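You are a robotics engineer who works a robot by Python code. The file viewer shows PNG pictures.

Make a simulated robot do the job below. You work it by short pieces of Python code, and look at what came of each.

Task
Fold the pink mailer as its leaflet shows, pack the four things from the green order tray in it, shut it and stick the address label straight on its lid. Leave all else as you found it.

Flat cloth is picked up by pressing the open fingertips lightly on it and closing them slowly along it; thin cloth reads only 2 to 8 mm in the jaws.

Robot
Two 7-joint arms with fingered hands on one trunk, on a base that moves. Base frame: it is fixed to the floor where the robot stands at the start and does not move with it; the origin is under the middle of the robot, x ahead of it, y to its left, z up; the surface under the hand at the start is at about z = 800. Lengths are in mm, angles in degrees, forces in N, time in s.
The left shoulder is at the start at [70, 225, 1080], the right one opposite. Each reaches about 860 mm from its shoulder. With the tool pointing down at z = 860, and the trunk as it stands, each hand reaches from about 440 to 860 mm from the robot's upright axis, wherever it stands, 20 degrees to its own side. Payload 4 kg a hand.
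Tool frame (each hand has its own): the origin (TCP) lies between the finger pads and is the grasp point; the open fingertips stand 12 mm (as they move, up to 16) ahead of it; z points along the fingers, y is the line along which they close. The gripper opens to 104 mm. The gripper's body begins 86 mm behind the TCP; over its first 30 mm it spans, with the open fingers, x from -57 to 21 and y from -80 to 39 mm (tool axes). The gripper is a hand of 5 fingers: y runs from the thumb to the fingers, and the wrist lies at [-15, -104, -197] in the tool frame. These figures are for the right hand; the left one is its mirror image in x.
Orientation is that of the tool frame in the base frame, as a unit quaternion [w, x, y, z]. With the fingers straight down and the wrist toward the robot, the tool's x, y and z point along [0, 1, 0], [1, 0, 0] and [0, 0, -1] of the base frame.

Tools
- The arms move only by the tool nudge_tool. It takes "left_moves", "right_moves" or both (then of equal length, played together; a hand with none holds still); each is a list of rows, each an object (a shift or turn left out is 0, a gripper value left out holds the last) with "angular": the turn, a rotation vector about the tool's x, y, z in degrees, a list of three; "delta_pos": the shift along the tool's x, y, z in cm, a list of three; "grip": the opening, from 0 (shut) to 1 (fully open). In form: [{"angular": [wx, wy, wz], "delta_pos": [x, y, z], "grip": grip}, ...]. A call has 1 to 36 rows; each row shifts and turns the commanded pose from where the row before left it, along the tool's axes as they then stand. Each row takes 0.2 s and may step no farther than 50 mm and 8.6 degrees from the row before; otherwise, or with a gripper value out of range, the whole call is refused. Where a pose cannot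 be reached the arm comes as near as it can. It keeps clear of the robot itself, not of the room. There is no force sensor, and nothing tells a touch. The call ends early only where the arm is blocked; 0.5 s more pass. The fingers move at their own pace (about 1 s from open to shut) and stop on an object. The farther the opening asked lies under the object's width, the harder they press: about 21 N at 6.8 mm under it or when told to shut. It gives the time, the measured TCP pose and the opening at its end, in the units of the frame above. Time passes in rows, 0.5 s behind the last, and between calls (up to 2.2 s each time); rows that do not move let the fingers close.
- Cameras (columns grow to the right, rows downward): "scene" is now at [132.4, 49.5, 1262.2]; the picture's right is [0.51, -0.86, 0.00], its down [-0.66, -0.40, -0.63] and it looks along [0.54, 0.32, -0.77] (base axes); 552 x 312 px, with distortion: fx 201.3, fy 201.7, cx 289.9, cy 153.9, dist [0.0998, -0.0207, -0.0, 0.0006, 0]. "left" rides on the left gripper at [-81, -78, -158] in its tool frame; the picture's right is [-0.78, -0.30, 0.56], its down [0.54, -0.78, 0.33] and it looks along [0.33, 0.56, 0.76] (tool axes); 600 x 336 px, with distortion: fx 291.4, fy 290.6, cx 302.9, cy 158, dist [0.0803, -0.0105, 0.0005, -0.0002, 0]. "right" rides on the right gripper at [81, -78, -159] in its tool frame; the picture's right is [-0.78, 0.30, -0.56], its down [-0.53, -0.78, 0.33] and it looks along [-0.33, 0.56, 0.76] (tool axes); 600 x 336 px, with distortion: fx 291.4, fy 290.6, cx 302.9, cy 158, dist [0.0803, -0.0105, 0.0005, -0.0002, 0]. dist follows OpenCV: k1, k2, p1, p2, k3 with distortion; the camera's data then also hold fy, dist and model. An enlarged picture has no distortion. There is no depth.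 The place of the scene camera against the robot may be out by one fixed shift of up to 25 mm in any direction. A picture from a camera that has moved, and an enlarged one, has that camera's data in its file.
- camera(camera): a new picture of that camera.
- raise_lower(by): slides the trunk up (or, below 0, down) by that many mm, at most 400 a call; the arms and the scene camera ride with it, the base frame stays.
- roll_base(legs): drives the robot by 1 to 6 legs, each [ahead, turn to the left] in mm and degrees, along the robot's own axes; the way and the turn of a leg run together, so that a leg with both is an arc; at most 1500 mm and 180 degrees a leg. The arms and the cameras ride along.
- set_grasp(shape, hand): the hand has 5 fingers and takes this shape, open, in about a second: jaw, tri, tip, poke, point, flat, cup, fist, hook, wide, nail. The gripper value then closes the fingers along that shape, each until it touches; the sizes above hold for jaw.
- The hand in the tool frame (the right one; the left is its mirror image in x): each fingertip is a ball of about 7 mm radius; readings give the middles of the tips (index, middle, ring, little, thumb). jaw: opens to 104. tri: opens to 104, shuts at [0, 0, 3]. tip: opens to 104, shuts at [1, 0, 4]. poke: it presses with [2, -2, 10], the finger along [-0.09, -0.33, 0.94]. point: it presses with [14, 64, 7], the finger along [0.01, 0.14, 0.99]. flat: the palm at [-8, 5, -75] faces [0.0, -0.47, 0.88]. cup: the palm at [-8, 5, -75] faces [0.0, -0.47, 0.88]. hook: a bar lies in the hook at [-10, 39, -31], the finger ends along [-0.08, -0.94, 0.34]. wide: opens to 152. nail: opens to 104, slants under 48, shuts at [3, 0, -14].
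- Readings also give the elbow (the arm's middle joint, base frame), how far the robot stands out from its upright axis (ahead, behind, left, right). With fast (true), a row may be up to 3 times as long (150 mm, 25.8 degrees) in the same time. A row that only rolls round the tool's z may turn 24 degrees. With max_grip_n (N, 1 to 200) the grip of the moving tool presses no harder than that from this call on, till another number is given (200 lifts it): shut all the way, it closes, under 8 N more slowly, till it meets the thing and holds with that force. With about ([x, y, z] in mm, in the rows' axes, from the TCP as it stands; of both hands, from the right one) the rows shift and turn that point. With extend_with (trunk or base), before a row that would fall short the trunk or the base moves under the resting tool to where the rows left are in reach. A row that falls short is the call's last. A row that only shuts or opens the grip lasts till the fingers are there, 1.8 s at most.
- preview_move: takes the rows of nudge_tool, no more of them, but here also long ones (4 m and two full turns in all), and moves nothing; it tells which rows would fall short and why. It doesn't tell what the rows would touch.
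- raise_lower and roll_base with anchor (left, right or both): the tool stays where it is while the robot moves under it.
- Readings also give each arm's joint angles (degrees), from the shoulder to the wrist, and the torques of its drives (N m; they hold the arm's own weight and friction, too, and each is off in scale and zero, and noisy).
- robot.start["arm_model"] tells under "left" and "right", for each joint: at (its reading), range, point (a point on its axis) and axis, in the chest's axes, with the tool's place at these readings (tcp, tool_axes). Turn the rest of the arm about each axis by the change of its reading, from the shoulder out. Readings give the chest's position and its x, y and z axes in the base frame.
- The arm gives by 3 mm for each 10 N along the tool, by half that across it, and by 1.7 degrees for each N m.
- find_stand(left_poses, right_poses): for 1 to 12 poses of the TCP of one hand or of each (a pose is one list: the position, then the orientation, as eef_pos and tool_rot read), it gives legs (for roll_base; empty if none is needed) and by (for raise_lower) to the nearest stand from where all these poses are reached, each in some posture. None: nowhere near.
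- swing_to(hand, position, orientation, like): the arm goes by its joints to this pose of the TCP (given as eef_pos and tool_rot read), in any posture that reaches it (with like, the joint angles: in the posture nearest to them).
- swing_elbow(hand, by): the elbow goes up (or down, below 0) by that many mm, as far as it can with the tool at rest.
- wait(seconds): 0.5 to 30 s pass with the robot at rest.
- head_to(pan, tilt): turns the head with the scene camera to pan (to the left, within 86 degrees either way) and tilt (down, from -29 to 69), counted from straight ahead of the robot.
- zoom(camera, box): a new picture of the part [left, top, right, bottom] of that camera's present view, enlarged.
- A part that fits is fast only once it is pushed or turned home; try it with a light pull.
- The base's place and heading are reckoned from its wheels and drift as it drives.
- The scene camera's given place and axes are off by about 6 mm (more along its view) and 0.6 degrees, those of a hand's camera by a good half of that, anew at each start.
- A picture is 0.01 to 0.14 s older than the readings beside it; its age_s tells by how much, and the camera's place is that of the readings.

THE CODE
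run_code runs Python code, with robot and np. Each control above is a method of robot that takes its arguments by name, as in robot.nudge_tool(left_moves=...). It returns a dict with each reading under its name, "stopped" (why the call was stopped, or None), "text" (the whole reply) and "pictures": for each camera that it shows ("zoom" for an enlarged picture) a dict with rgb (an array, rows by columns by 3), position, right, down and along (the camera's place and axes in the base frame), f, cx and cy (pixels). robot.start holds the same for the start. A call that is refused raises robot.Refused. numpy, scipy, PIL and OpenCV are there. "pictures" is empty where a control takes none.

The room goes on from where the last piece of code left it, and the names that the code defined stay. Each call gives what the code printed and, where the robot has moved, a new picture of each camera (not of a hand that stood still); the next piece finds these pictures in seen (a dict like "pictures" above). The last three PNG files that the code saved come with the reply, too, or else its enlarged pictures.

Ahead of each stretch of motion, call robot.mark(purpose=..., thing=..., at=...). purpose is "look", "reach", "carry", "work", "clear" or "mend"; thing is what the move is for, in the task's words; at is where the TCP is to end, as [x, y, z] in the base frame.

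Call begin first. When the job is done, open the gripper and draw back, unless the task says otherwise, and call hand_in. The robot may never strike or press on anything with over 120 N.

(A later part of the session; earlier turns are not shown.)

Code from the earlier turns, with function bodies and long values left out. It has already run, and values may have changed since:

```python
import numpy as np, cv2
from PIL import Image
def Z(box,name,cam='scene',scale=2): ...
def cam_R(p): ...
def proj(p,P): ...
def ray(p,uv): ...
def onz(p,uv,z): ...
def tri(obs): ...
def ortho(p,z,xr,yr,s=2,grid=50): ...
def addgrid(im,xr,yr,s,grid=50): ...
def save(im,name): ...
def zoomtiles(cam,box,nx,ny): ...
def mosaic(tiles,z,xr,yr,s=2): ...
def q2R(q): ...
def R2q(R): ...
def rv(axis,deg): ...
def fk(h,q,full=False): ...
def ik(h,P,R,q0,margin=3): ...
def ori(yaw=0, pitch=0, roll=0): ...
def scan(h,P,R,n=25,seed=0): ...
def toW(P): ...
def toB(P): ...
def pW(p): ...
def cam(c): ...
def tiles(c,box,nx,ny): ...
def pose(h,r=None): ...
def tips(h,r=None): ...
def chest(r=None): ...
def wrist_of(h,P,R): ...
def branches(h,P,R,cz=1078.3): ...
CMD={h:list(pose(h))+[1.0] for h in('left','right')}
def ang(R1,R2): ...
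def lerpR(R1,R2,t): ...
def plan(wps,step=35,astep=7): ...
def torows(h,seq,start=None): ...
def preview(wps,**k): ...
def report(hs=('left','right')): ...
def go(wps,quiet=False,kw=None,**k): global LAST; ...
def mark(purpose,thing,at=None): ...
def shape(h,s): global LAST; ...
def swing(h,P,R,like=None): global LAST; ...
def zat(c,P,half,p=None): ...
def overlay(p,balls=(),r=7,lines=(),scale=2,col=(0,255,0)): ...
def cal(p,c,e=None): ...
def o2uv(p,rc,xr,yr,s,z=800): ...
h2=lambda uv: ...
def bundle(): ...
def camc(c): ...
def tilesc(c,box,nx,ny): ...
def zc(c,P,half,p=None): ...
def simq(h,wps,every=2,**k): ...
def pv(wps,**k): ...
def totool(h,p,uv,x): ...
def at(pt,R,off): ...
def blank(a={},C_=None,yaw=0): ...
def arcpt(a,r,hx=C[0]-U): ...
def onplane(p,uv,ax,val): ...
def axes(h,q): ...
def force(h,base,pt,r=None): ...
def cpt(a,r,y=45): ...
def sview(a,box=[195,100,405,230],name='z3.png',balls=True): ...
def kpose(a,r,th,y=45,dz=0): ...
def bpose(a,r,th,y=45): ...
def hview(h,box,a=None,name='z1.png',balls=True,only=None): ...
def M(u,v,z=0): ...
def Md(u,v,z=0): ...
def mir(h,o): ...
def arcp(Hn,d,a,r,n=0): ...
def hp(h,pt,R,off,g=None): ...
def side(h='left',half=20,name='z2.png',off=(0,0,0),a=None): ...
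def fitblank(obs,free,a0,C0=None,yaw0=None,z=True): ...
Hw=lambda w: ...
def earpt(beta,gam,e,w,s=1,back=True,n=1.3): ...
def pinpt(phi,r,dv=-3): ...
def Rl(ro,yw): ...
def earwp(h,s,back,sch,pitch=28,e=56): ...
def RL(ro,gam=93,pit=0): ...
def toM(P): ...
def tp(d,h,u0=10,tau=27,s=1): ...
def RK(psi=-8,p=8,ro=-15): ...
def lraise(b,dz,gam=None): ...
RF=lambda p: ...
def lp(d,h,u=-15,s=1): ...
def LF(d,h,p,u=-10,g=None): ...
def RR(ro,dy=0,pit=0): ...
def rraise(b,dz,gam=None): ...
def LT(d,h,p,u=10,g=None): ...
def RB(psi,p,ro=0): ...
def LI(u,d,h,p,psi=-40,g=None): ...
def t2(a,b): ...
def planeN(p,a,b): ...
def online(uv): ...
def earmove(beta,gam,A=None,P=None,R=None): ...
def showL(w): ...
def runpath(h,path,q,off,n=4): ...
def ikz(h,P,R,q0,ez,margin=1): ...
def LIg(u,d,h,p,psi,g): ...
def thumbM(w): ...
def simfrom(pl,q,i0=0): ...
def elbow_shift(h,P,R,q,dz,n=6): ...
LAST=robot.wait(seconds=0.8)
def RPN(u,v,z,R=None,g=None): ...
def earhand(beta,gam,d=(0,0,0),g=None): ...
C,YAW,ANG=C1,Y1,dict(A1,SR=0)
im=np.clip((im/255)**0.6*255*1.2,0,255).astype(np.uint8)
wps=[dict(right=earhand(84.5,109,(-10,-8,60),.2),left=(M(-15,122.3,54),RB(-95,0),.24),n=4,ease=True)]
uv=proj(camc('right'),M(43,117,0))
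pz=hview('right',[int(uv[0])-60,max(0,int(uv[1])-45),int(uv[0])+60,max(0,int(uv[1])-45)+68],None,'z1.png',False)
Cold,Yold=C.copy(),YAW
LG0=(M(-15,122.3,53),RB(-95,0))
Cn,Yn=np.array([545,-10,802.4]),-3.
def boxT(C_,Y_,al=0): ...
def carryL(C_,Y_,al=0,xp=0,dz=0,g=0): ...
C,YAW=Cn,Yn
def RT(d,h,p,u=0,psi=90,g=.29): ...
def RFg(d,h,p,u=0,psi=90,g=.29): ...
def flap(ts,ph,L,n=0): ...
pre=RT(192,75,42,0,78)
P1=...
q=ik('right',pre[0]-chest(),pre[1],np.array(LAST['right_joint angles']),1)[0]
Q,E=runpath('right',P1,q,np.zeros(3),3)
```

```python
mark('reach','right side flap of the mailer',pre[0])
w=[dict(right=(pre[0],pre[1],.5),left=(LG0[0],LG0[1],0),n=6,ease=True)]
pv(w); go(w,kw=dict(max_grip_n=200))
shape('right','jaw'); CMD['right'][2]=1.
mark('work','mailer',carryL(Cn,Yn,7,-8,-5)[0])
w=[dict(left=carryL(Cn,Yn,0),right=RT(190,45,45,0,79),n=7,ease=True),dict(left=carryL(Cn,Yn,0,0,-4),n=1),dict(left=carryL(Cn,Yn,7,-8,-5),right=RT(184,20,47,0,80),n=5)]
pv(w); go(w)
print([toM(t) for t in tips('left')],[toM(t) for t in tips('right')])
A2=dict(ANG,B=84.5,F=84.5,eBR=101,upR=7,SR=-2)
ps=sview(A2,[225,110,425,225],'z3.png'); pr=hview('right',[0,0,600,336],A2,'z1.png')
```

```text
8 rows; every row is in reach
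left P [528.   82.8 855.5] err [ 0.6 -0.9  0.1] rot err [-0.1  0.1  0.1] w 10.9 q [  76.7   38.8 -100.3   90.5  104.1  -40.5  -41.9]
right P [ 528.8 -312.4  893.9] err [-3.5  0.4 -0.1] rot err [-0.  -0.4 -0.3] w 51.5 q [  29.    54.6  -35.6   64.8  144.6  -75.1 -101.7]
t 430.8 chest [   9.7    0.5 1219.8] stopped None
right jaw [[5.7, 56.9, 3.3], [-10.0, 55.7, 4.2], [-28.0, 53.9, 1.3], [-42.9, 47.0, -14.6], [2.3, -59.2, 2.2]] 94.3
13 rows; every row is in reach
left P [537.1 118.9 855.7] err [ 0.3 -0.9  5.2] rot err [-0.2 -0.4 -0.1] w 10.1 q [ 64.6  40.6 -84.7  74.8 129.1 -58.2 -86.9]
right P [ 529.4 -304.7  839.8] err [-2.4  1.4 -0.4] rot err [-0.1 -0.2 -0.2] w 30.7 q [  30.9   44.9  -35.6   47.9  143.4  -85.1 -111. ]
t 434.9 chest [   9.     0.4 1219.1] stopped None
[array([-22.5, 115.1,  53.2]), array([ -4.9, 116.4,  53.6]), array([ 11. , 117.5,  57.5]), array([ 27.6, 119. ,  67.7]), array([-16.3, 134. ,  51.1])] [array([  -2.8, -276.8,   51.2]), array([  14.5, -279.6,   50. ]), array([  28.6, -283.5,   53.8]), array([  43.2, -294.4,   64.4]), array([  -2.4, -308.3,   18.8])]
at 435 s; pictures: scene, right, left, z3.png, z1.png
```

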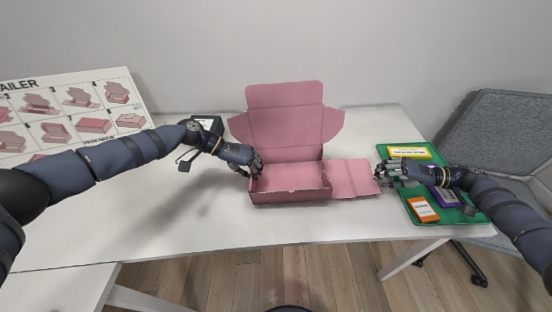

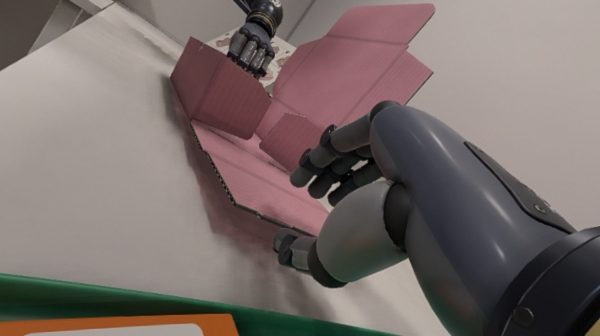

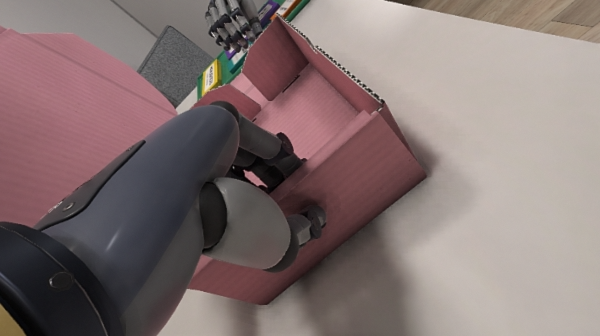

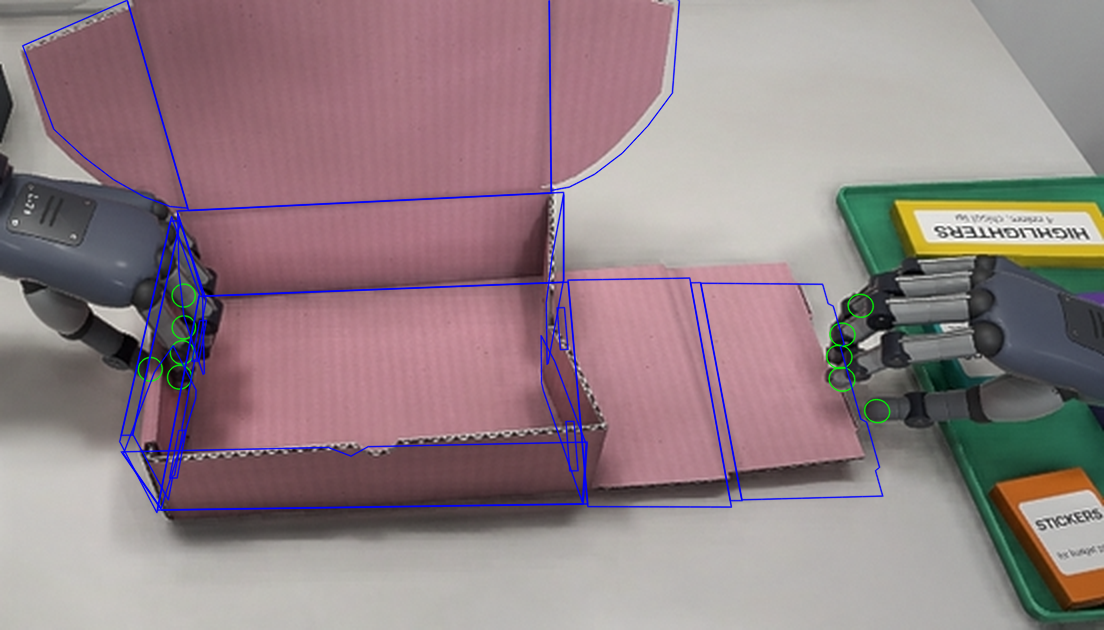

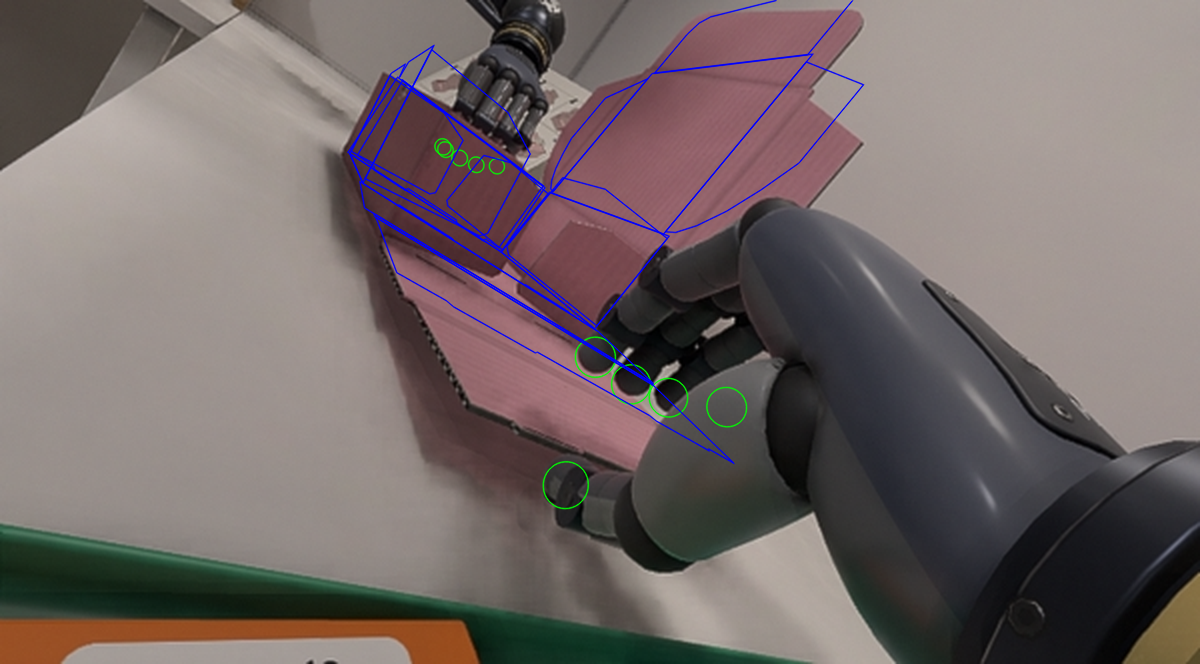

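```python
obs=[(ps,(150,459),'F',(-159.6,123,-1.3)),(ps,(605,425),'F',(-159.6,-123,-1.3)),(ps,(170,517),'SL',(-83,125.5,-1.3)),(ps,(863,458),'IR',(-76,-287,-1.3)),(ps,(787,263),'IR',(76,-287,0)),(ps,(731,474),'SR',(-83,-204.3,-1.3)),(ps,(664,264),'SR',(83,-204.3,0)),
(ps,(552,195),'B',(159.3,-122.5,-1.3)),(ps,(553,329),'eFR',(-141.3,-200,-1.3)),
(pr,(467,404),'IR',(-76,-287,-1.3)),(pr,(404,297),'SR',(-83,-204.3,-1.3)),(pr,(384,237),'SR',(-83,-125.5,-1.3)),(pr,(344,155),'SL',(-83,125.5,-1.3))]
C1,Y1,A1=fitblank(obs,['F','B','eFR','SR','upR'],dict(A2,upR=3),yaw0=1)
b=blank(A1,C1,Y1)
print([np.round(((proj(p,X)*2+.5)-np.array(uv))/2/p['f']*((X-p['position'])@p['along']),1).tolist() for p,uv,n,q in obs for X in [(blank.T[n]@np.array([*q,1.]))[:3]]])
C,YAW=C1,Y1; print([toM(x) for x in b['IR'][[1,10]]],[toM(t) for t in tips('right')][-1])
print(tri([(ps,h2((863,458))),(pr,h2((467,404)))]))
save(overlay(pr,tips('right'),lines=b.values()),'z1.png')
```

```text
C [554.7 -10. ] yaw 2.78 {'F': 84.4, 'B': 91.3, 'eFR': 102.9, 'SR': -0.2, 'upR': 3.1} res 3.6210659731414556
[[-2.0, 0.0], [1.1, 0.4], [-1.3, -0.1], [1.0, -0.3], [0.9, -1.0], [-1.5, 2.2], [0.7, -1.1], [1.6, -0.4], [-1.0, -3.7], [0.3, 1.5], [0.2, -0.3], [-1.8, 1.1], [0.2, -3.0]]
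[array([ -76. , -286.4,   21.7]), array([  76. , -286.4,   21.7])] [ -43.2 -306.    18.8]
(array([ 492.1, -298.5,  823.5]), [0.09930700668047215, 0.09930700668061879])
at 435 s; pictures: z1.png
```

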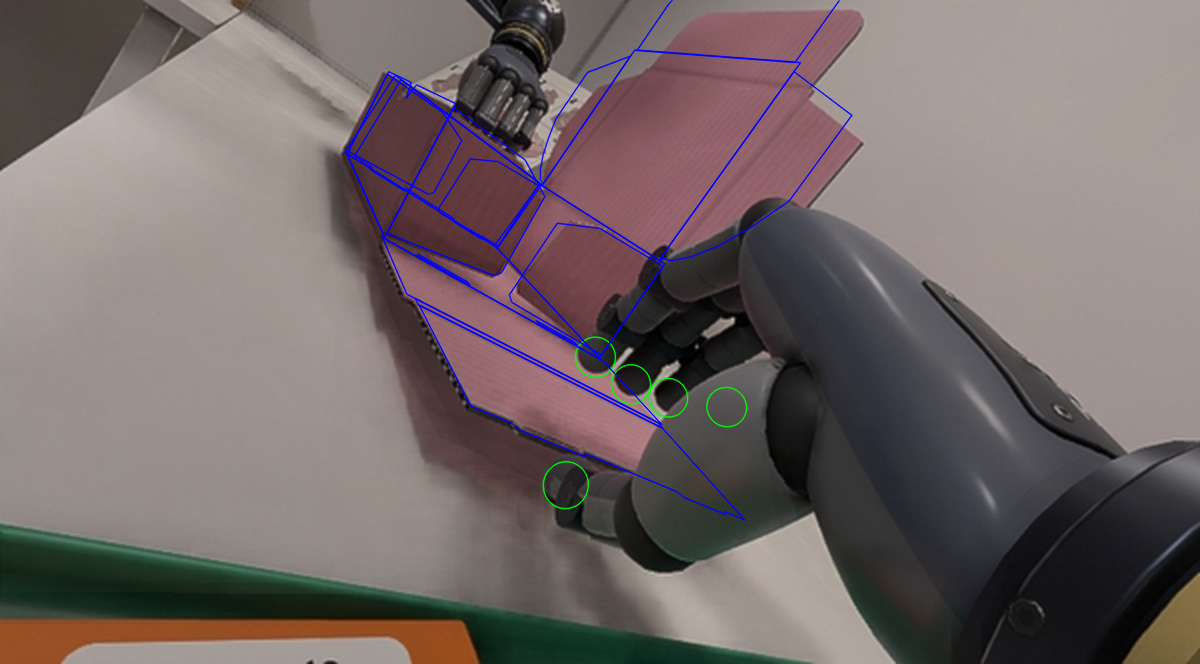

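```python
ANG=dict(A1,B=84.5,SR=0,upR=0)
Pc,Rc,_=CMD['left']; ev=rv([0,0,1],YAW)@np.array([0,1.,0]); eu=rv([0,0,1],YAW)@np.array([1.,0,0])
w=[dict(left=(Pc+2.5*ev,Rc,0),right=RT(178,16,47,-8,78),n=3)]
mark('reach','right side flap of the mailer',RT(141,16,47,-5,80)[0]); pv(w); go(w)
A2=dict(ANG,upR=5.2)
pr=hview('right',[100,100,450,336],A2,'z1.png',only=['IR','SR']); ps=sview(A2,[285,130,425,225],'z3.png')
```

```text
3 rows; every row is in reach
left P [537.8 119.5 855.7] err [ 1.1 -2.7  5.2] rot err [-0.1 -0.2  0. ] w 10.3 q [ 64.6  40.6 -84.6  74.5 129.1 -58.7 -87. ]
right P [ 561.4 -300.8  836.2] err [-2.2 -0.4  0. ] rot err [ 0.2 -0.5 -0.4] w 30.7 q [  44.5   35.1  -39.4   24.5  137.3  -96.8 -115.9]
t 436.2 chest [   8.1   -1.2 1219.1] stopped None
at 436 s; pictures: scene, right, z1.png, z3.png
```

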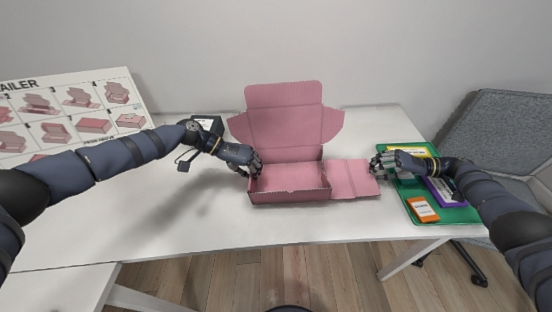

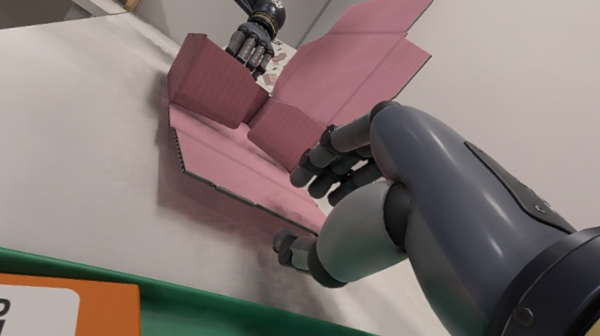

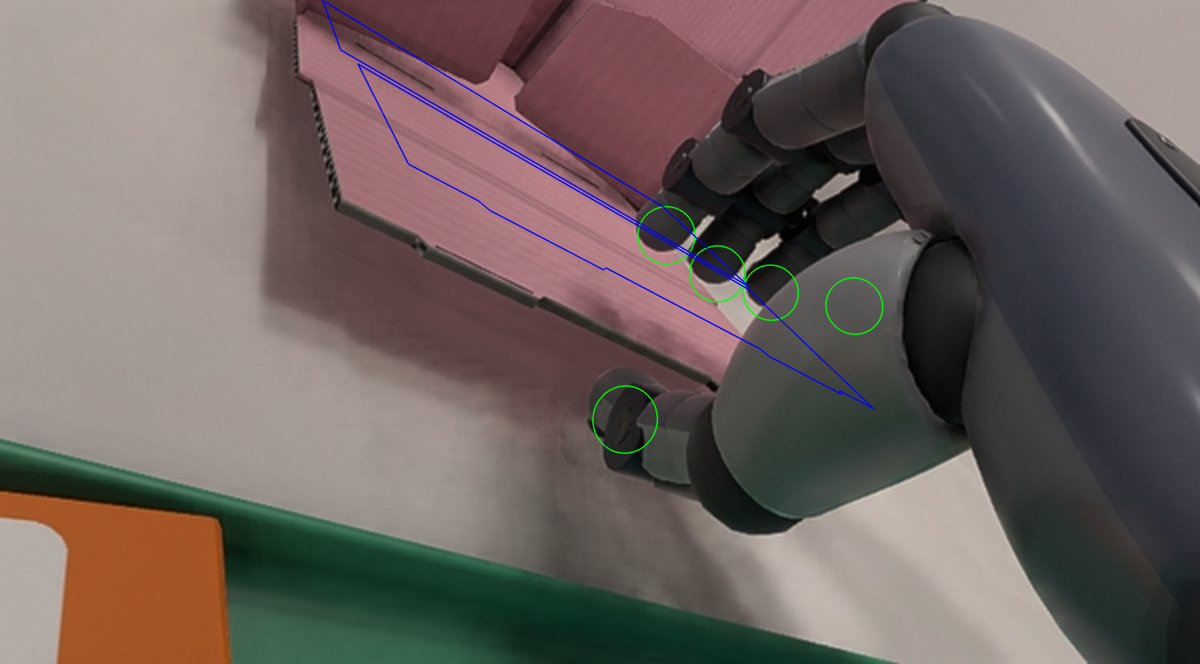

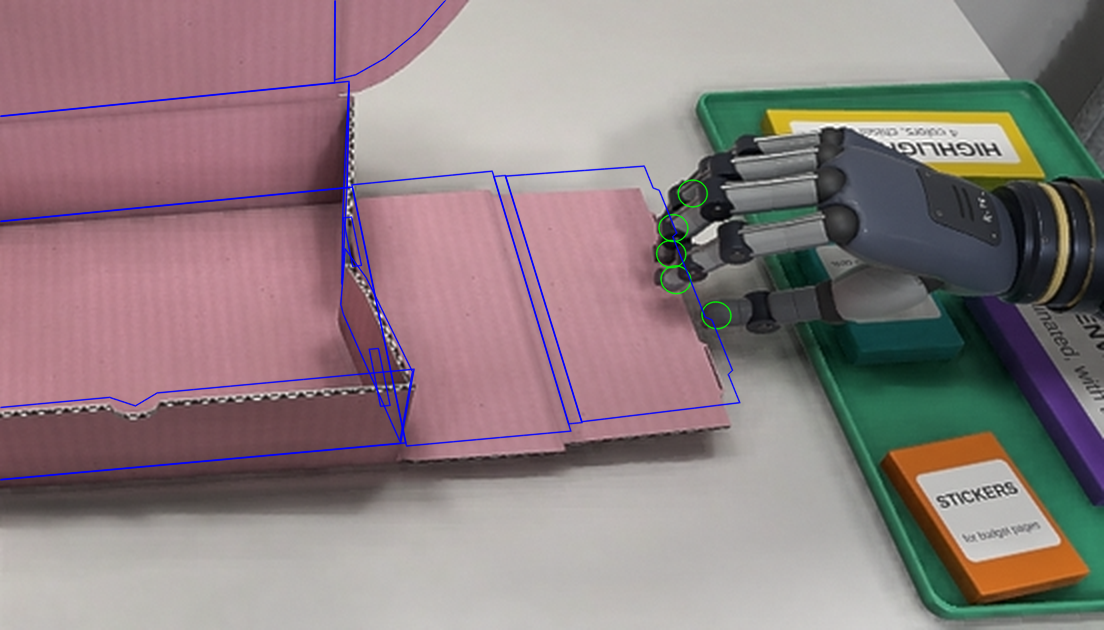

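```python
X,e=tri([(ps,h2((729,428))),(pr,h2((338,203)))]); print(toM(X),e)
X2,e=tri([(ps,h2((563,449))),(pr,h2((297,76)))]); print(toM(X2),e)
X3=onz(ps,h2((639,189)),X[2]+1.3); print(toM(X3),'yaw',np.degrees(np.arctan2(*(X3-X)[[1,0]])))
w=[dict(right=RT(174,10.5,40,-10,76),n=2),dict(right=RT(143,10.5,40,-10,76),n=4)]
simq('right',w,1); pv(w)
```

```text
[ -81.8 -283.    23.2] [0.07899510306008742, 0.07899510305996722]
[ -87.  -201.4   17.6] [1.0174673818634001, 1.0174673818636448]
[  69.9 -284.3   24.5] yaw 2.258508151937583
0 [ 562.9 -297.5  832.6] [  42.6   37.4  -40.    31.7  136.2  -91.3 -112.6] e0 elb [ 271.9 -416.5 1030.4]
1 [ 562.3 -294.6  828.9] [  40.1   40.   -40.3   39.5  135.1  -85.4 -109.5] e0 elb [ 257.8 -428.6 1029. ]
2 [ 561.9 -286.8  828.9] [  39.2   40.2  -40.2   41.8  135.3  -83.9 -108.7] e0 elb [ 254.4 -429.5 1026.8]
3 [ 561.5 -279.1  828.9] [  38.4   40.3  -40.2   43.9  135.3  -82.4 -108. ] e0 elb [ 251.5 -430.1 1024.8]
4 [ 561.1 -271.4  828.9] [  37.7   40.4  -40.1   45.9  135.3  -81.  -107.3] e0 elb [ 249.  -430.4 1022.9]
5 [ 560.8 -263.6  828.9] [  37.1   40.4  -40.2   47.7  135.3  -79.6 -106.6] e0 elb [ 246.7 -430.5 1021.1]
6 rows; every row is in reach
at 436 s; pictures: scene
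```

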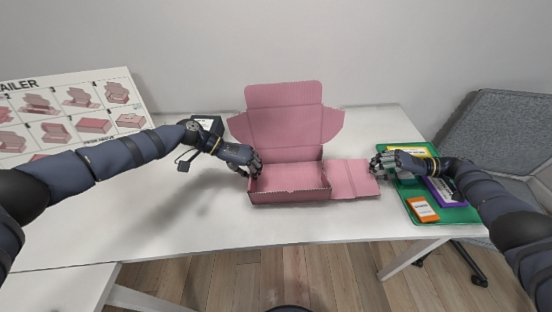

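```python
w=[dict(right=RT(171,11.5,41,-10,76),n=2),dict(right=RT(140,11.5,41,-10,76),n=4)]
go(w,quiet=True); print([toM(t) for t in tips('right')][-1])
Ys=YAW; YAW=-3.; LFLAT=carryL(Cn,Yn,0,0,-4); YAW=Ys
mark('work','right side flap of the mailer',RT(137,30,41,-8,78)[0])
w=[dict(left=LFLAT,right=RT(137,28,41,-9,78),n=4)]
pv(w); go(w)
A2=dict(ANG,upR=0,SR=11,PR=4,IR=4)
pr=hview('right',[0,0,600,336],None,'z1.png'); ps=sview(None,[225,130,425,225],'z3.png')
```

```text
[ -12.2 -263.3    9. ]
4 rows; every row is in reach
left P [536.2 114.9 855.5] err [-0.2  2.   4.1] rot err [-0.3 -0.2 -0. ] w 10.3 q [ 73.8  37.7 -94.4  80.3 115.5 -55.4 -69.5]
right P [ 558.5 -255.7  846.2] err [-2.4  2.1 -0.5] rot err [ 0.1 -0.2 -0.1] w 30.5 q [  36.9   40.8  -38.5   50.3  134.7  -80.9 -104.8]
t 439.7 chest [   7.8    0.1 1219.8] stopped None
at 440 s; pictures: scene, right, left, z1.png, z3.png
```

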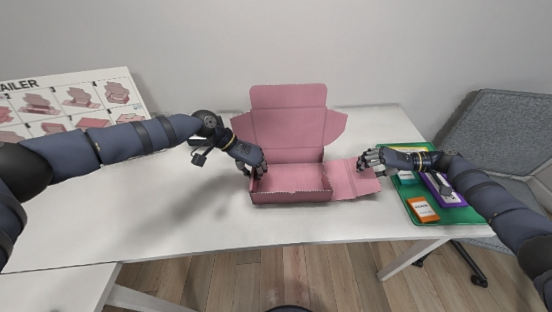

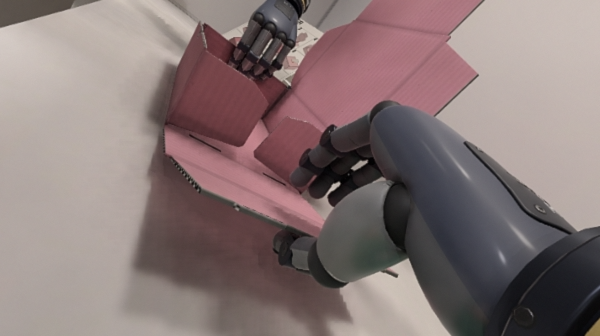

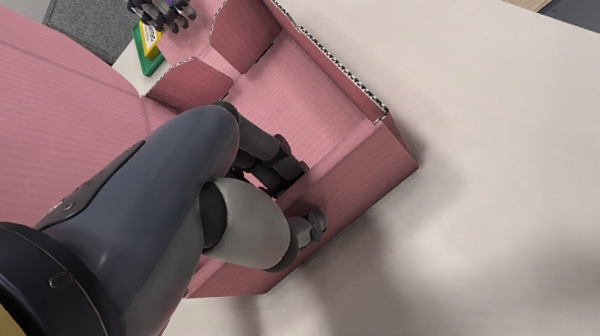

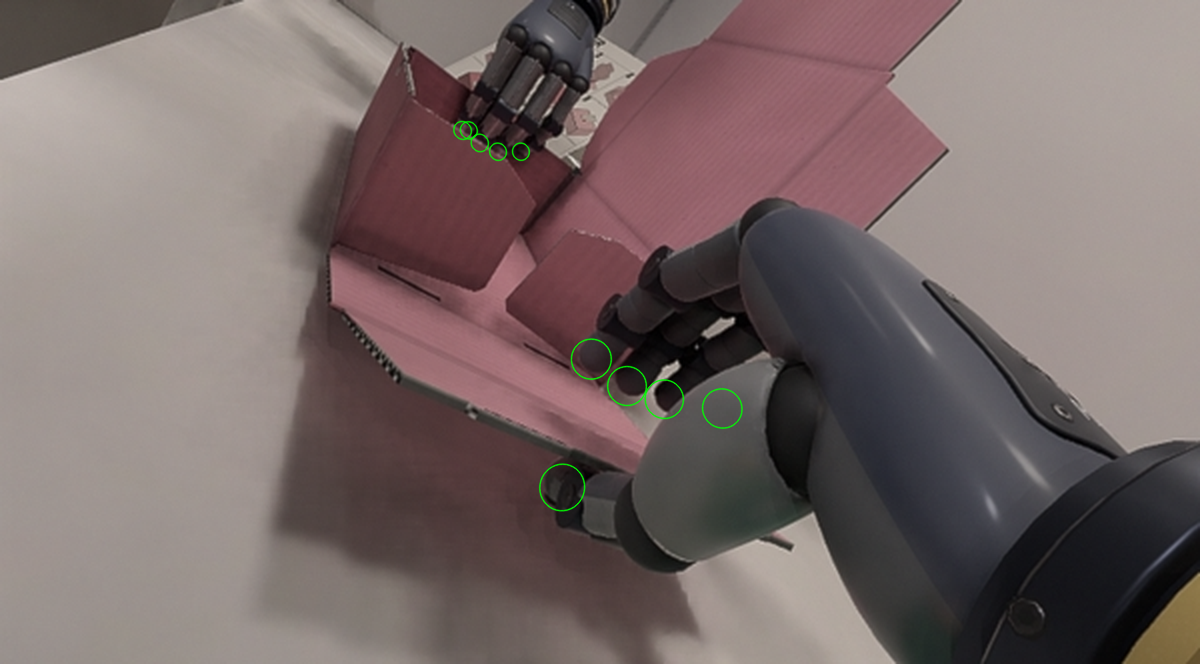

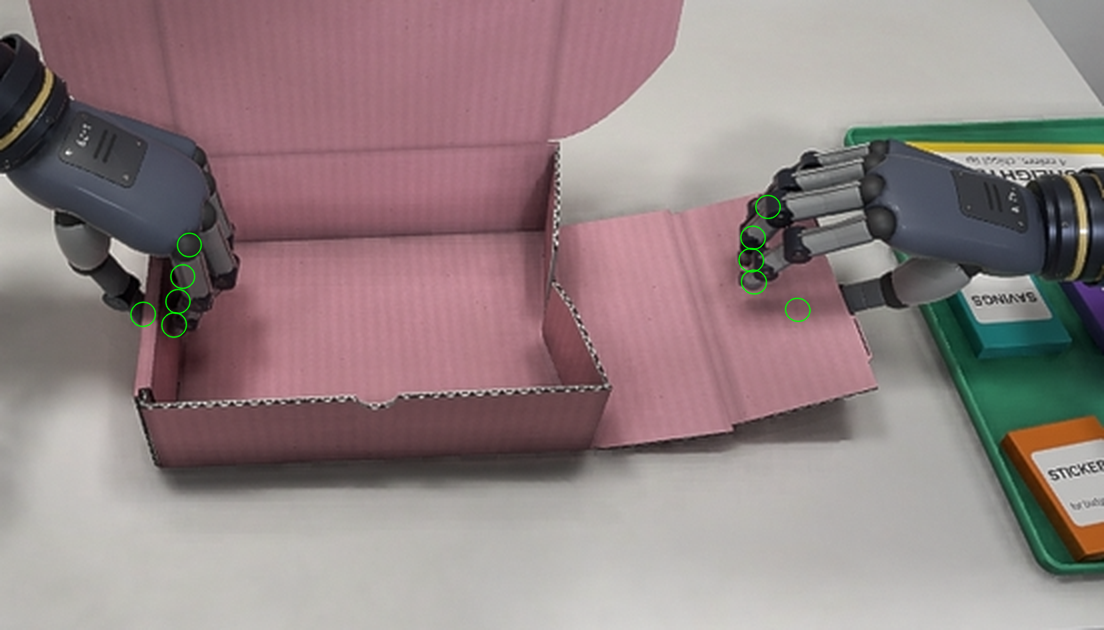

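```python
obs=[(ps,(147,404),'F',(-159.6,123,-1.3)),(ps,(609,387),'F',(-159.6,-123,-1.3)),(ps,(158,465),'SL',(-83,125.5,-1.3)),(ps,(876,388),'IR',(-76,-287,-1.3)),(ps,(731,432),'SR',(-83,-204.3,-1.3)),(ps,(671,211),'SR',(83,-204.3,0)),(ps,(600,449),'SR',(-83,-125.5,-1.3)),
(ps,(556,145),'B',(159.3,-122.5,-1.3)),(ps,(545,229),'base',(80,-121.2,0)),
(pr,(399,379),'IR',(-76,-287,-1.3)),(pr,(331,305),'SR',(-83,-204.3,-1.3)),(pr,(329,250),'SR',(-83,-125.5,-1.3)),(pr,(412,96),'F',(-159.6,-123,-1.3)),(pr,(403,46),'F',(-159.6,123,-1.3))]
C1,Y1,A1=fitblank(obs,['F','B','SR','PR','upR'],dict(A2,upR=0,IR=4),yaw0=1)
b=blank(A1,C1,Y1)
print([np.round(((proj(p,X)*2+.5)-np.array(uv))/2/p['f']*((X-p['position'])@p['along']),1).tolist() for p,uv,n,q in obs for X in [(blank.T[n]@np.array([*q,1.]))[:3]]])
C,YAW=C1,Y1; print([toM(x) for x in b['IR'][[1,10]]],[toM(t) for t in tips('right')][-1])
```

```text
C [553.5 -10.1] yaw 2.02 {'F': 85.4, 'B': 87.5, 'SR': 10.7, 'PR': 7.4, 'upR': 0.8} res 3.6063788099474223
[[-3.2, 0.0], [1.0, -0.8], [-0.7, 0.5], [1.9, -0.7], [0.7, -0.4], [-0.6, -1.6], [-3.6, 0.2], [2.5, -0.5], [0.8, 1.1], [-0.0, 0.4], [-1.1, 1.4], [-0.8, 1.6], [0.2, -0.6], [1.1, -2.5]]
[array([ -76., -279.,   51.]), array([  76., -279.,   51.])] [  -6.2 -260.4   26.4]
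at 440 s; pictures: none, as the robot has not moved
```

```python
ANG=dict(A1,B=84.5,F=84.7,upR=0,eBR=101,eFR=103)
U0=-12
P1=[RT(127,52,40,U0,78),RT(109,82,38,U0,80),RT(84,107,34,U0,82),RT(53,124,29,U0,84),RT(18,131,24,U0,85),RT(-8,128,21,U0,85),RT(-26,120,20,U0,85)]
w=[dict(right=p,step=20) for p in P1]
simq('right',w,3); pv(w); mark('work','right side flap of the mailer',P1[-1][0]); go(w)
A2=dict(ANG,SR=80,PR=31,IR=31)
pr=hview('right',[0,0,600,336],A2,'z1.png',only=['SR','IR','eFR','eBR']); ps=sview(A2,[225,110,425,225],'z3.png')
```

```text
0 [ 557.  -252.8  858.6] [  36.3   42.5  -38.4   54.8  134.6  -78.7 -101.9] e0 elb [ 239.4 -438.8 1026.2]
3 [ 552.  -229.1  899.9] [ 37.   46.3 -39.4  67.3 132.9 -73.6 -93. ] e0 elb [ 232.7 -455.  1039.7]
6 [ 549.9 -187.   931.5] [ 42.5  46.9 -44.   77.2 125.9 -69.1 -81.5] e0 elb [ 247.5 -456.6 1055.8]
9 [ 547.6 -134.8  944.6] [ 49.   44.  -50.2  83.9 116.1 -65.4 -69.1] e0 elb [ 273.  -443.4 1066.6]
12 [546.  -90.1 932.2] [ 51.4  39.7 -55.   86.  108.7 -61.6 -61.9] e0 elb [ 291.4 -423.4 1063.9]
13 rows; every row is in reach
right P [544.1 -91.3 933.3] err [-1.9 -1.2  1.1] rot err [-0.1 -0.2 -0.3] w 29.5 q [ 51.6  40.5 -55.7  87.2 108.8 -60.6 -61.4]
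t 442.8 chest [   7.7   -0.2 1219.9] stopped None
at 443 s; pictures: scene, right, z1.png, z3.png
```

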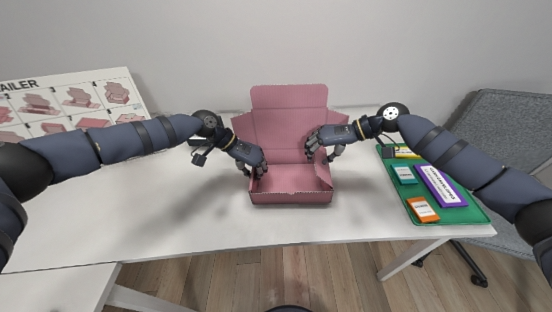

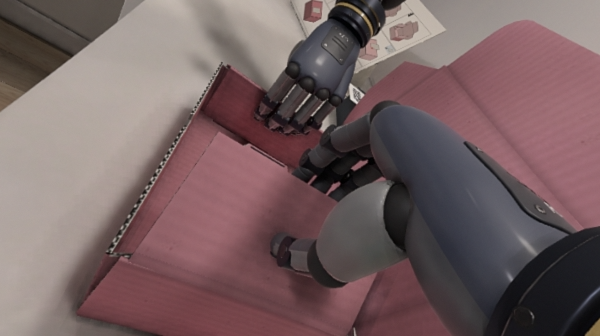

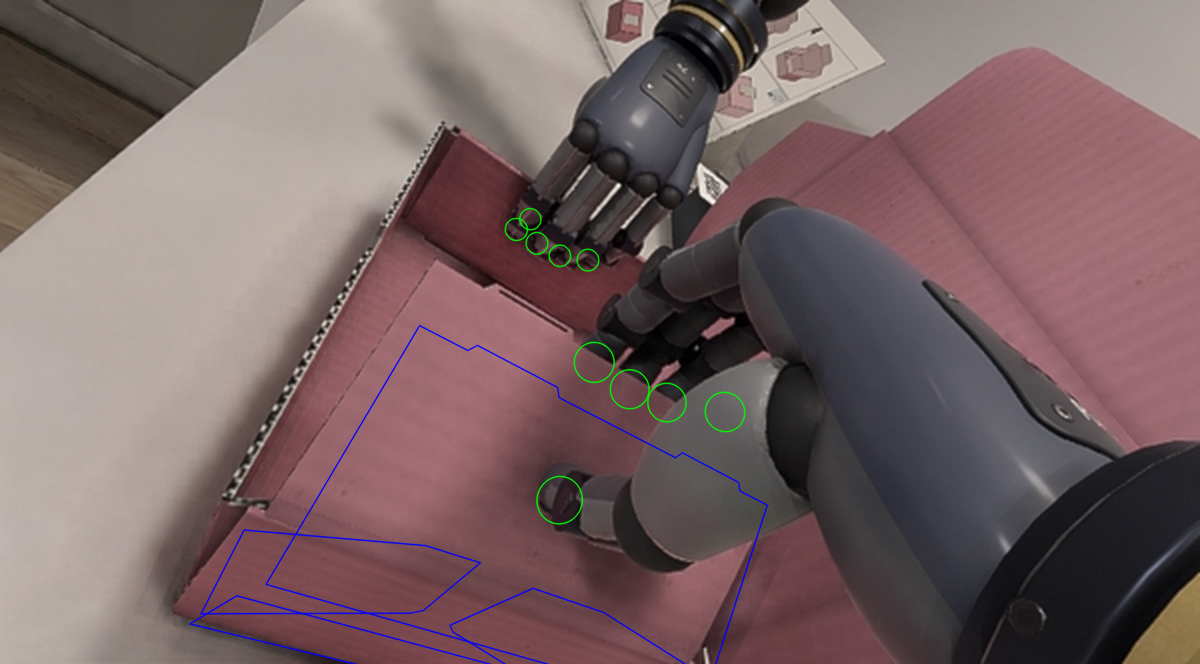

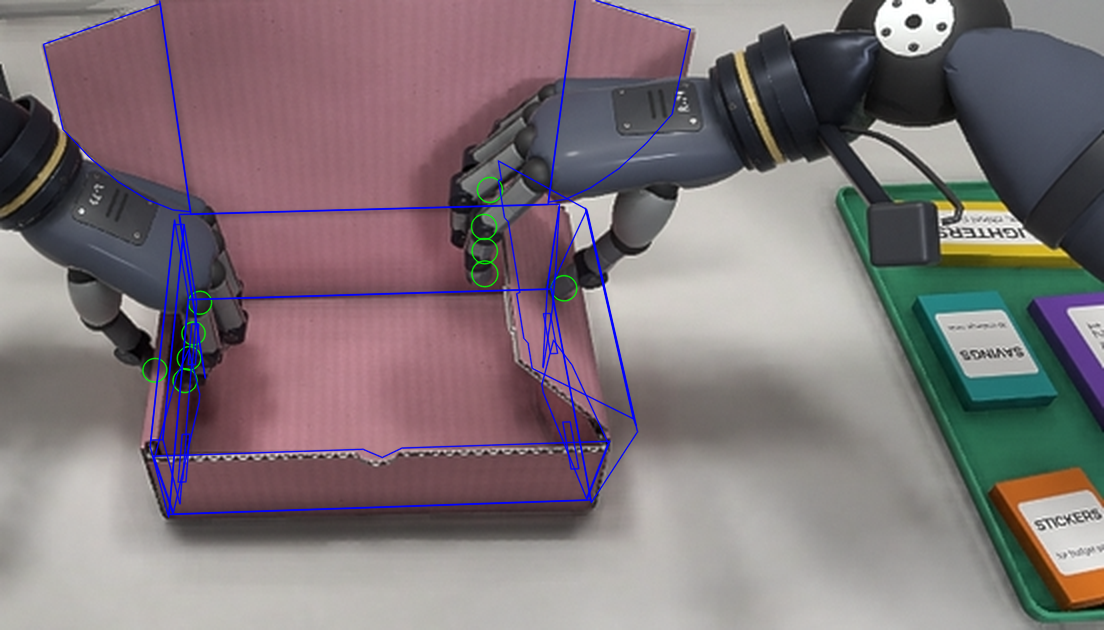

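```python
P1=[RT(-40,108,20,U0,85),RT(-47,96,20,U0,85)]
P2=[RT(-28,119,24,U0,85),RT(8,131,31,U0,85,.34),RT(52,127,38,U0,85,.42),RT(100,113,44,U0,85,.5),RT(148,101,46,U0,85,.5),RFg(100,118,44,-18,88,.5)]
w=[dict(right=p,step=14) for p in P1]+[dict(right=p,step=28) for p in P2]
simq('right',w,3); pv(w); go(w)
A2=dict(ANG,SR=43,PR=16,IR=16)
pr=hview('right',[0,0,600,336],None,'z1.png'); ps=sview(None,[225,110,425,225],'z3.png'); pl_=hview('left',[100,0,450,200],None,'z2.png',False)
```

```text
0 [545.8 -83.1 926.2] [ 51.6  39.  -56.2  85.6 108.5 -60.4 -62. ] e0 elb [ 293.4 -420.4 1062.6]
3 [545.6 -79.  920.4] [ 49.9  38.4 -55.3  84.8 109.9 -59.7 -64.3] e0 elb [ 290.5 -417.8 1055.6]
6 [ 547.2 -124.1  948.2] [ 45.6  42.7 -47.2  82.4 121.4 -64.6 -74.2] e0 elb [ 267.3 -438.5 1052.8]
9 [ 549.7 -190.3  944.5] [ 40.3  44.3 -39.4  71.4 133.2 -75.2 -88.1] e0 elb [ 247.6 -446.9 1042.8]
12 [ 552.3 -262.7  928.8] [ 41.2  43.8 -36.6  54.4 137.9 -89.1 -97.9] e0 elb [ 252.  -445.1 1044.8]
14 [ 541.  -262.4  900.1] [  41.3   42.3  -38.5   51.   135.7  -92.  -101.6] e0 elb [ 255.9 -438.2 1040.3]
15 rows; every row is in reach
right P [ 539.  -260.4  900. ] err [-2.   2.  -0.1] rot err [-0.  -0.5 -0.2] w 49.9 q [  40.2   43.2  -38.5   53.1  136.5  -90.7 -101.7]
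t 446.2 chest [   7.6   -0.  1220. ] stopped None
at 446 s; pictures: scene, right, z1.png, z3.png, z2.png
```

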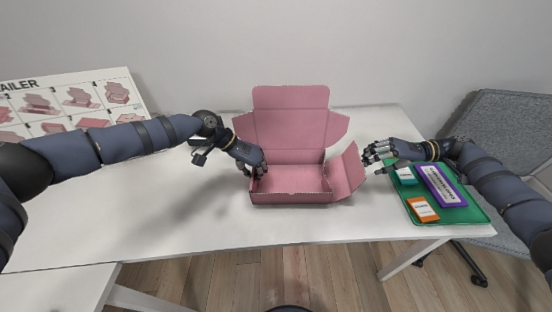

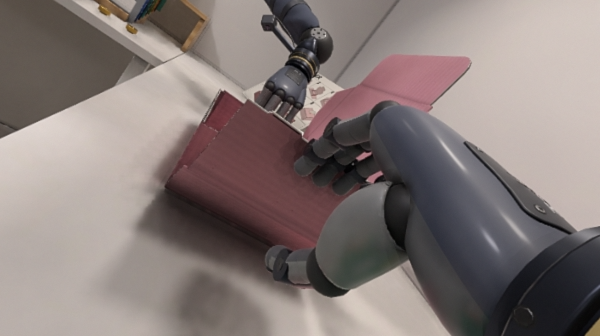

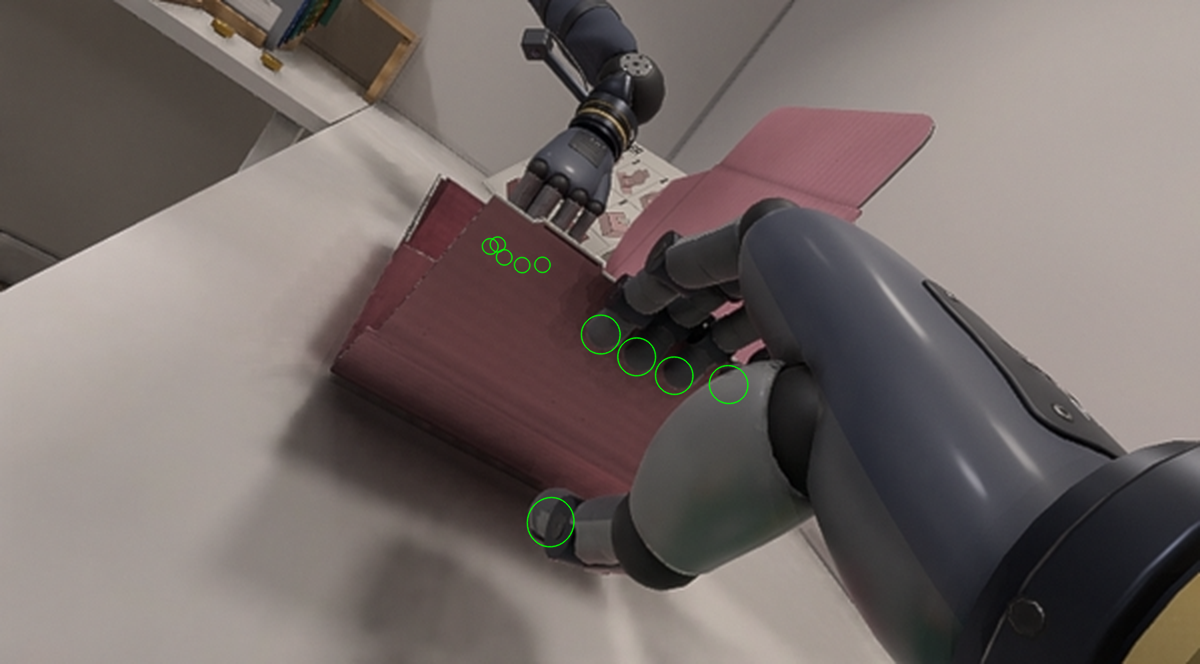

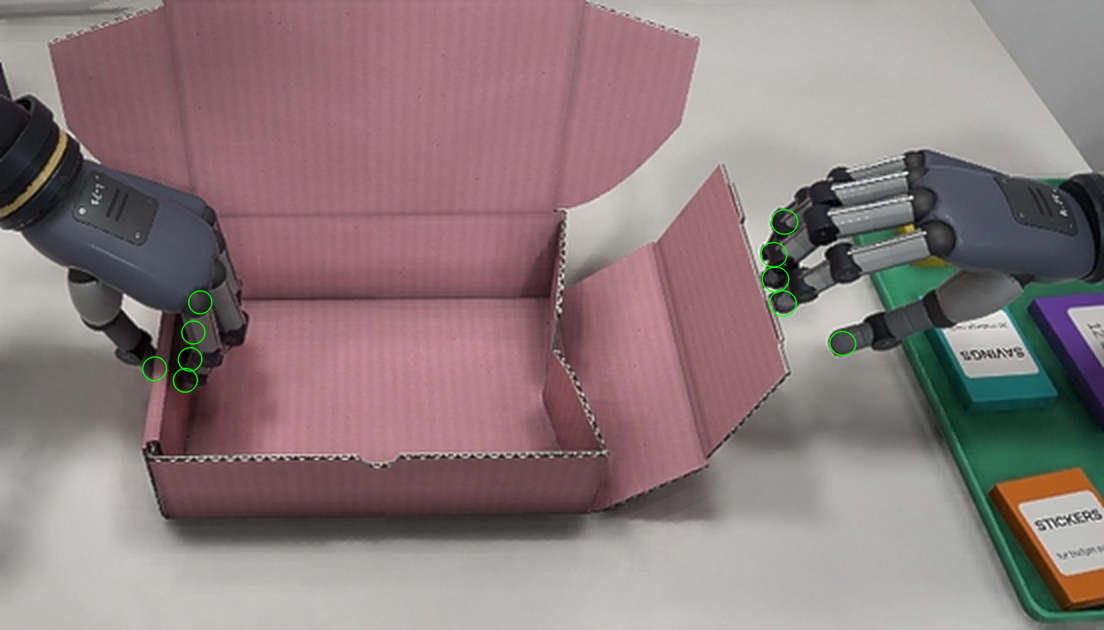

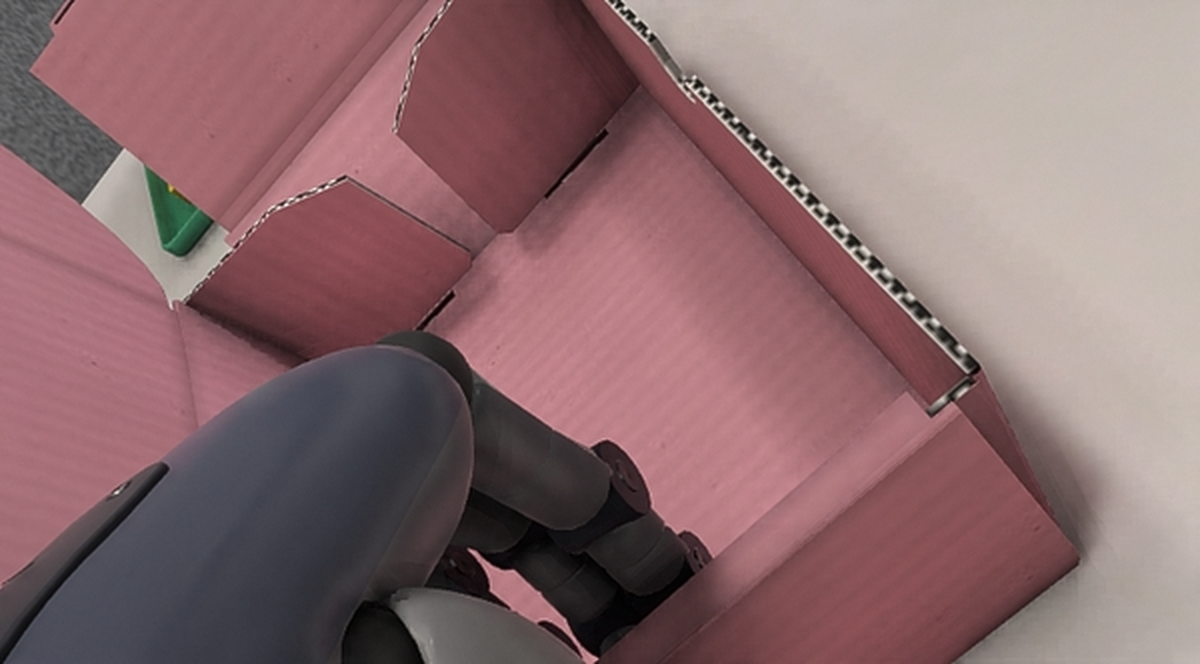

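```python
obs=[(ps,(152,458),'F',(-159.6,123,-1.3)),(ps,(605,454),'F',(-159.6,-123,-1.3)),(ps,(165,515),'SL',(-83,125.5,-1.3)),(ps,(789,373),'IR',(-76,-287,-1.3)),(ps,(722,166),'IR',(76,-287,-1.3)),(ps,(707,467),'SR',(-83,-204.3,-1.3)),(ps,(654,243),'SR',(83,-204.3,0)),(ps,(594,511),'SR',(-83,-125.5,-1.3)),
(ps,(564,211),'B',(159.3,-122.5,-1.3)),(ps,(550,297),'base',(80,-121.2,0)),(ps,(555,351),'eFR',(-141.3,-200,-1.3)),
(pr,(493,198),'IR',(-76,-287,-1.3)),(pr,(366,327),'SR',(-83,-204.3,-1.3)),(pr,(333,369),'SR',(-83,-125.5,-1.3)),(pr,(404,242),'F',(-159.6,-123,-1.3)),
(pl_,(345,178),'eBR',(141.3,-200,-1.3)),(pl_,(395,131),'eFR',(-141.3,-200,-1.3)),(pl_,(184,304),'B',(159.3,-122.5,-1.3)),(pl_,(639,86),'base',(-80,-121.2,0)),(pl_,(976,372),'F',(-159.6,123,-1.3)),(pl_,(1078,563),'SL',(-83,125.5,-2.7)),(pl_,(31,71),'IR',(76,-287,0))]
C1,Y1,A1=fitblank(obs,['F','B','SR','PR','eFR','eBR','upR'],dict(A2,upR=0,IR=16),yaw0=1)
b=blank(A1,C1,Y1)
print([np.round(((proj(p,X)*2+.5)-np.array(uv))/2/p['f']*((X-p['position'])@p['along']),1).tolist() for p,uv,n,q in obs for X in [(blank.T[n]@np.array([*q,1.]))[:3]]])
C,YAW=C1,Y1; ANG=dict(A1); print([toM(x) for x in b['IR'][[0,1]]],[toM(t) for t in tips('right')])
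```

```text
C [550.  -10.7] yaw 0.37 {'F': 84.7, 'B': 85.5, 'SR': 43.8, 'PR': 14.0, 'eFR': 104.3, 'eBR': 100.3, 'upR': -0.0} res 4.166018232606779
[[-1.8, -0.0], [1.9, 0.3], [-1.1, 0.8], [0.4, -0.0], [1.2, -1.7], [0.5, -0.7], [-0.2, -0.9], [-1.7, 1.7], [1.2, 0.4], [0.4, 0.7], [-0.4, -1.2], [-0.3, -1.0], [-1.0, 1.9], [-2.7, 1.0], [-0.7, -1.3], [0.8, -0.3], [-1.6, 1.3], [-4.4, -0.2], [0.9, 2.3], [-0.6, -0.5], [1.2, 1.0], [-2.4, 0.2]]
[array([ -78.5, -185.8,   60. ]), array([ -76. , -207.1,  133.2])] [array([ -18.3, -223.7,  117.1]), array([  -1.5, -223.6,  117.7]), array([  14.5, -225.9,  120.4]), array([  30.2, -233.2,  130.8]), array([ -12.6, -272.9,   71.8])]
at 446 s; pictures: none, as the robot has not moved
```

```python
U0=-16
def RFu(d,h,p,g=.5,psi=90): return RFg(d,h,p,U0+2.5,psi,g)
P2=[RFu(84,110,46),RFu(60,120,46),RFu(40,124,45),RFu(0,125,42),RFu(-30,116,36),RFu(-46.5,103,30)]
P3=[RT(10,66,22,U0,90,.5),RT(10,60,13,U0,90,.5),RT(10,54,6,U0,90,.5)]
w=[dict(right=p,step=20) for p in P2[:4]]+[dict(right=p,step=13) for p in P2[4:]]+[dict(right=p,n=2) for p in P3]
simq('right',w,3); pv(w); mark('work','right inner panel of the mailer',P3[-1][0]); go(w)
print([toM(t) for t in tips('right')]); report(('left',))
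A2=dict(ANG,SR=89,PR=60,IR=60)
pr=hview('right',[100,60,500,336],None,'z1.png'); ps=sview(A2,[270,130,390,225],'z3.png'); pl_=hview('left',[100,0,350,150],None,'z2.png',False)
```

```text
0 [ 535.5 -245.9  891.2] [  39.5   41.2  -38.7   51.9  137.   -90.9 -102.7] e0 elb [ 252.7 -433.  1031.7]
3 [ 535.3 -212.1  903.5] [ 38.1  41.5 -38.8  60.3 136.6 -84.6 -98.6] e0 elb [ 247.3 -434.4 1028.3]
6 [ 535.  -163.3  908.1] [ 38.1  40.7 -41.2  69.3 132.7 -75.9 -92.8] e0 elb [ 248.9 -430.4 1025.4]
9 [ 534.8 -135.2  902. ] [ 39.9  40.2 -44.8  74.5 126.6 -70.  -87.1] e0 elb [ 255.9 -427.5 1028.7]
12 [ 534.7 -118.4  887.5] [ 43.8  40.  -50.7  78.9 117.  -65.4 -78.6] e0 elb [ 268.3 -425.7 1039. ]
15 [ 534.7 -114.7  872.2] [ 49.3  39.5 -58.   82.6 104.5 -64.  -67. ] e0 elb [ 285.7 -422.1 1055. ]
17 [ 534.7 -113.8  862.2] [ 52.2  38.3 -61.9  83.6  97.8 -64.5 -61. ] e0 elb [ 296.4 -416.1 1061.9]
18 rows; every row is in reach
right P [ 534.2 -112.2  864. ] err [-0.5  1.6  1.8] rot err [ 0.3 -0.6 -0.2] w 52.8 q [ 52.9  39.2 -63.5  84.8  98.7 -62.7 -60.7]
t 450.3 chest [   7.3   -1.1 1219.8] stopped None
[array([-22.1, -68.1,  61. ]), array([ -5.1, -65.9,  61.6]), array([ 10.7, -68.7,  65.1]), array([ 26.5, -68.1,  77.8]), array([ -16.4, -135.6,   55.4])]
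left P [536.8 113.3 855.5] err [0.4 0.4 4.1] rot err [-0.2 -0.3 -0. ] w 8.7 q [ 73.7  37.4 -94.3  80.  115.5 -55.4 -69.7]
t 450.3 chest [   7.3   -1.1 1219.8] stopped None
at 450 s; pictures: scene, right, z1.png, z3.png, z2.png
```

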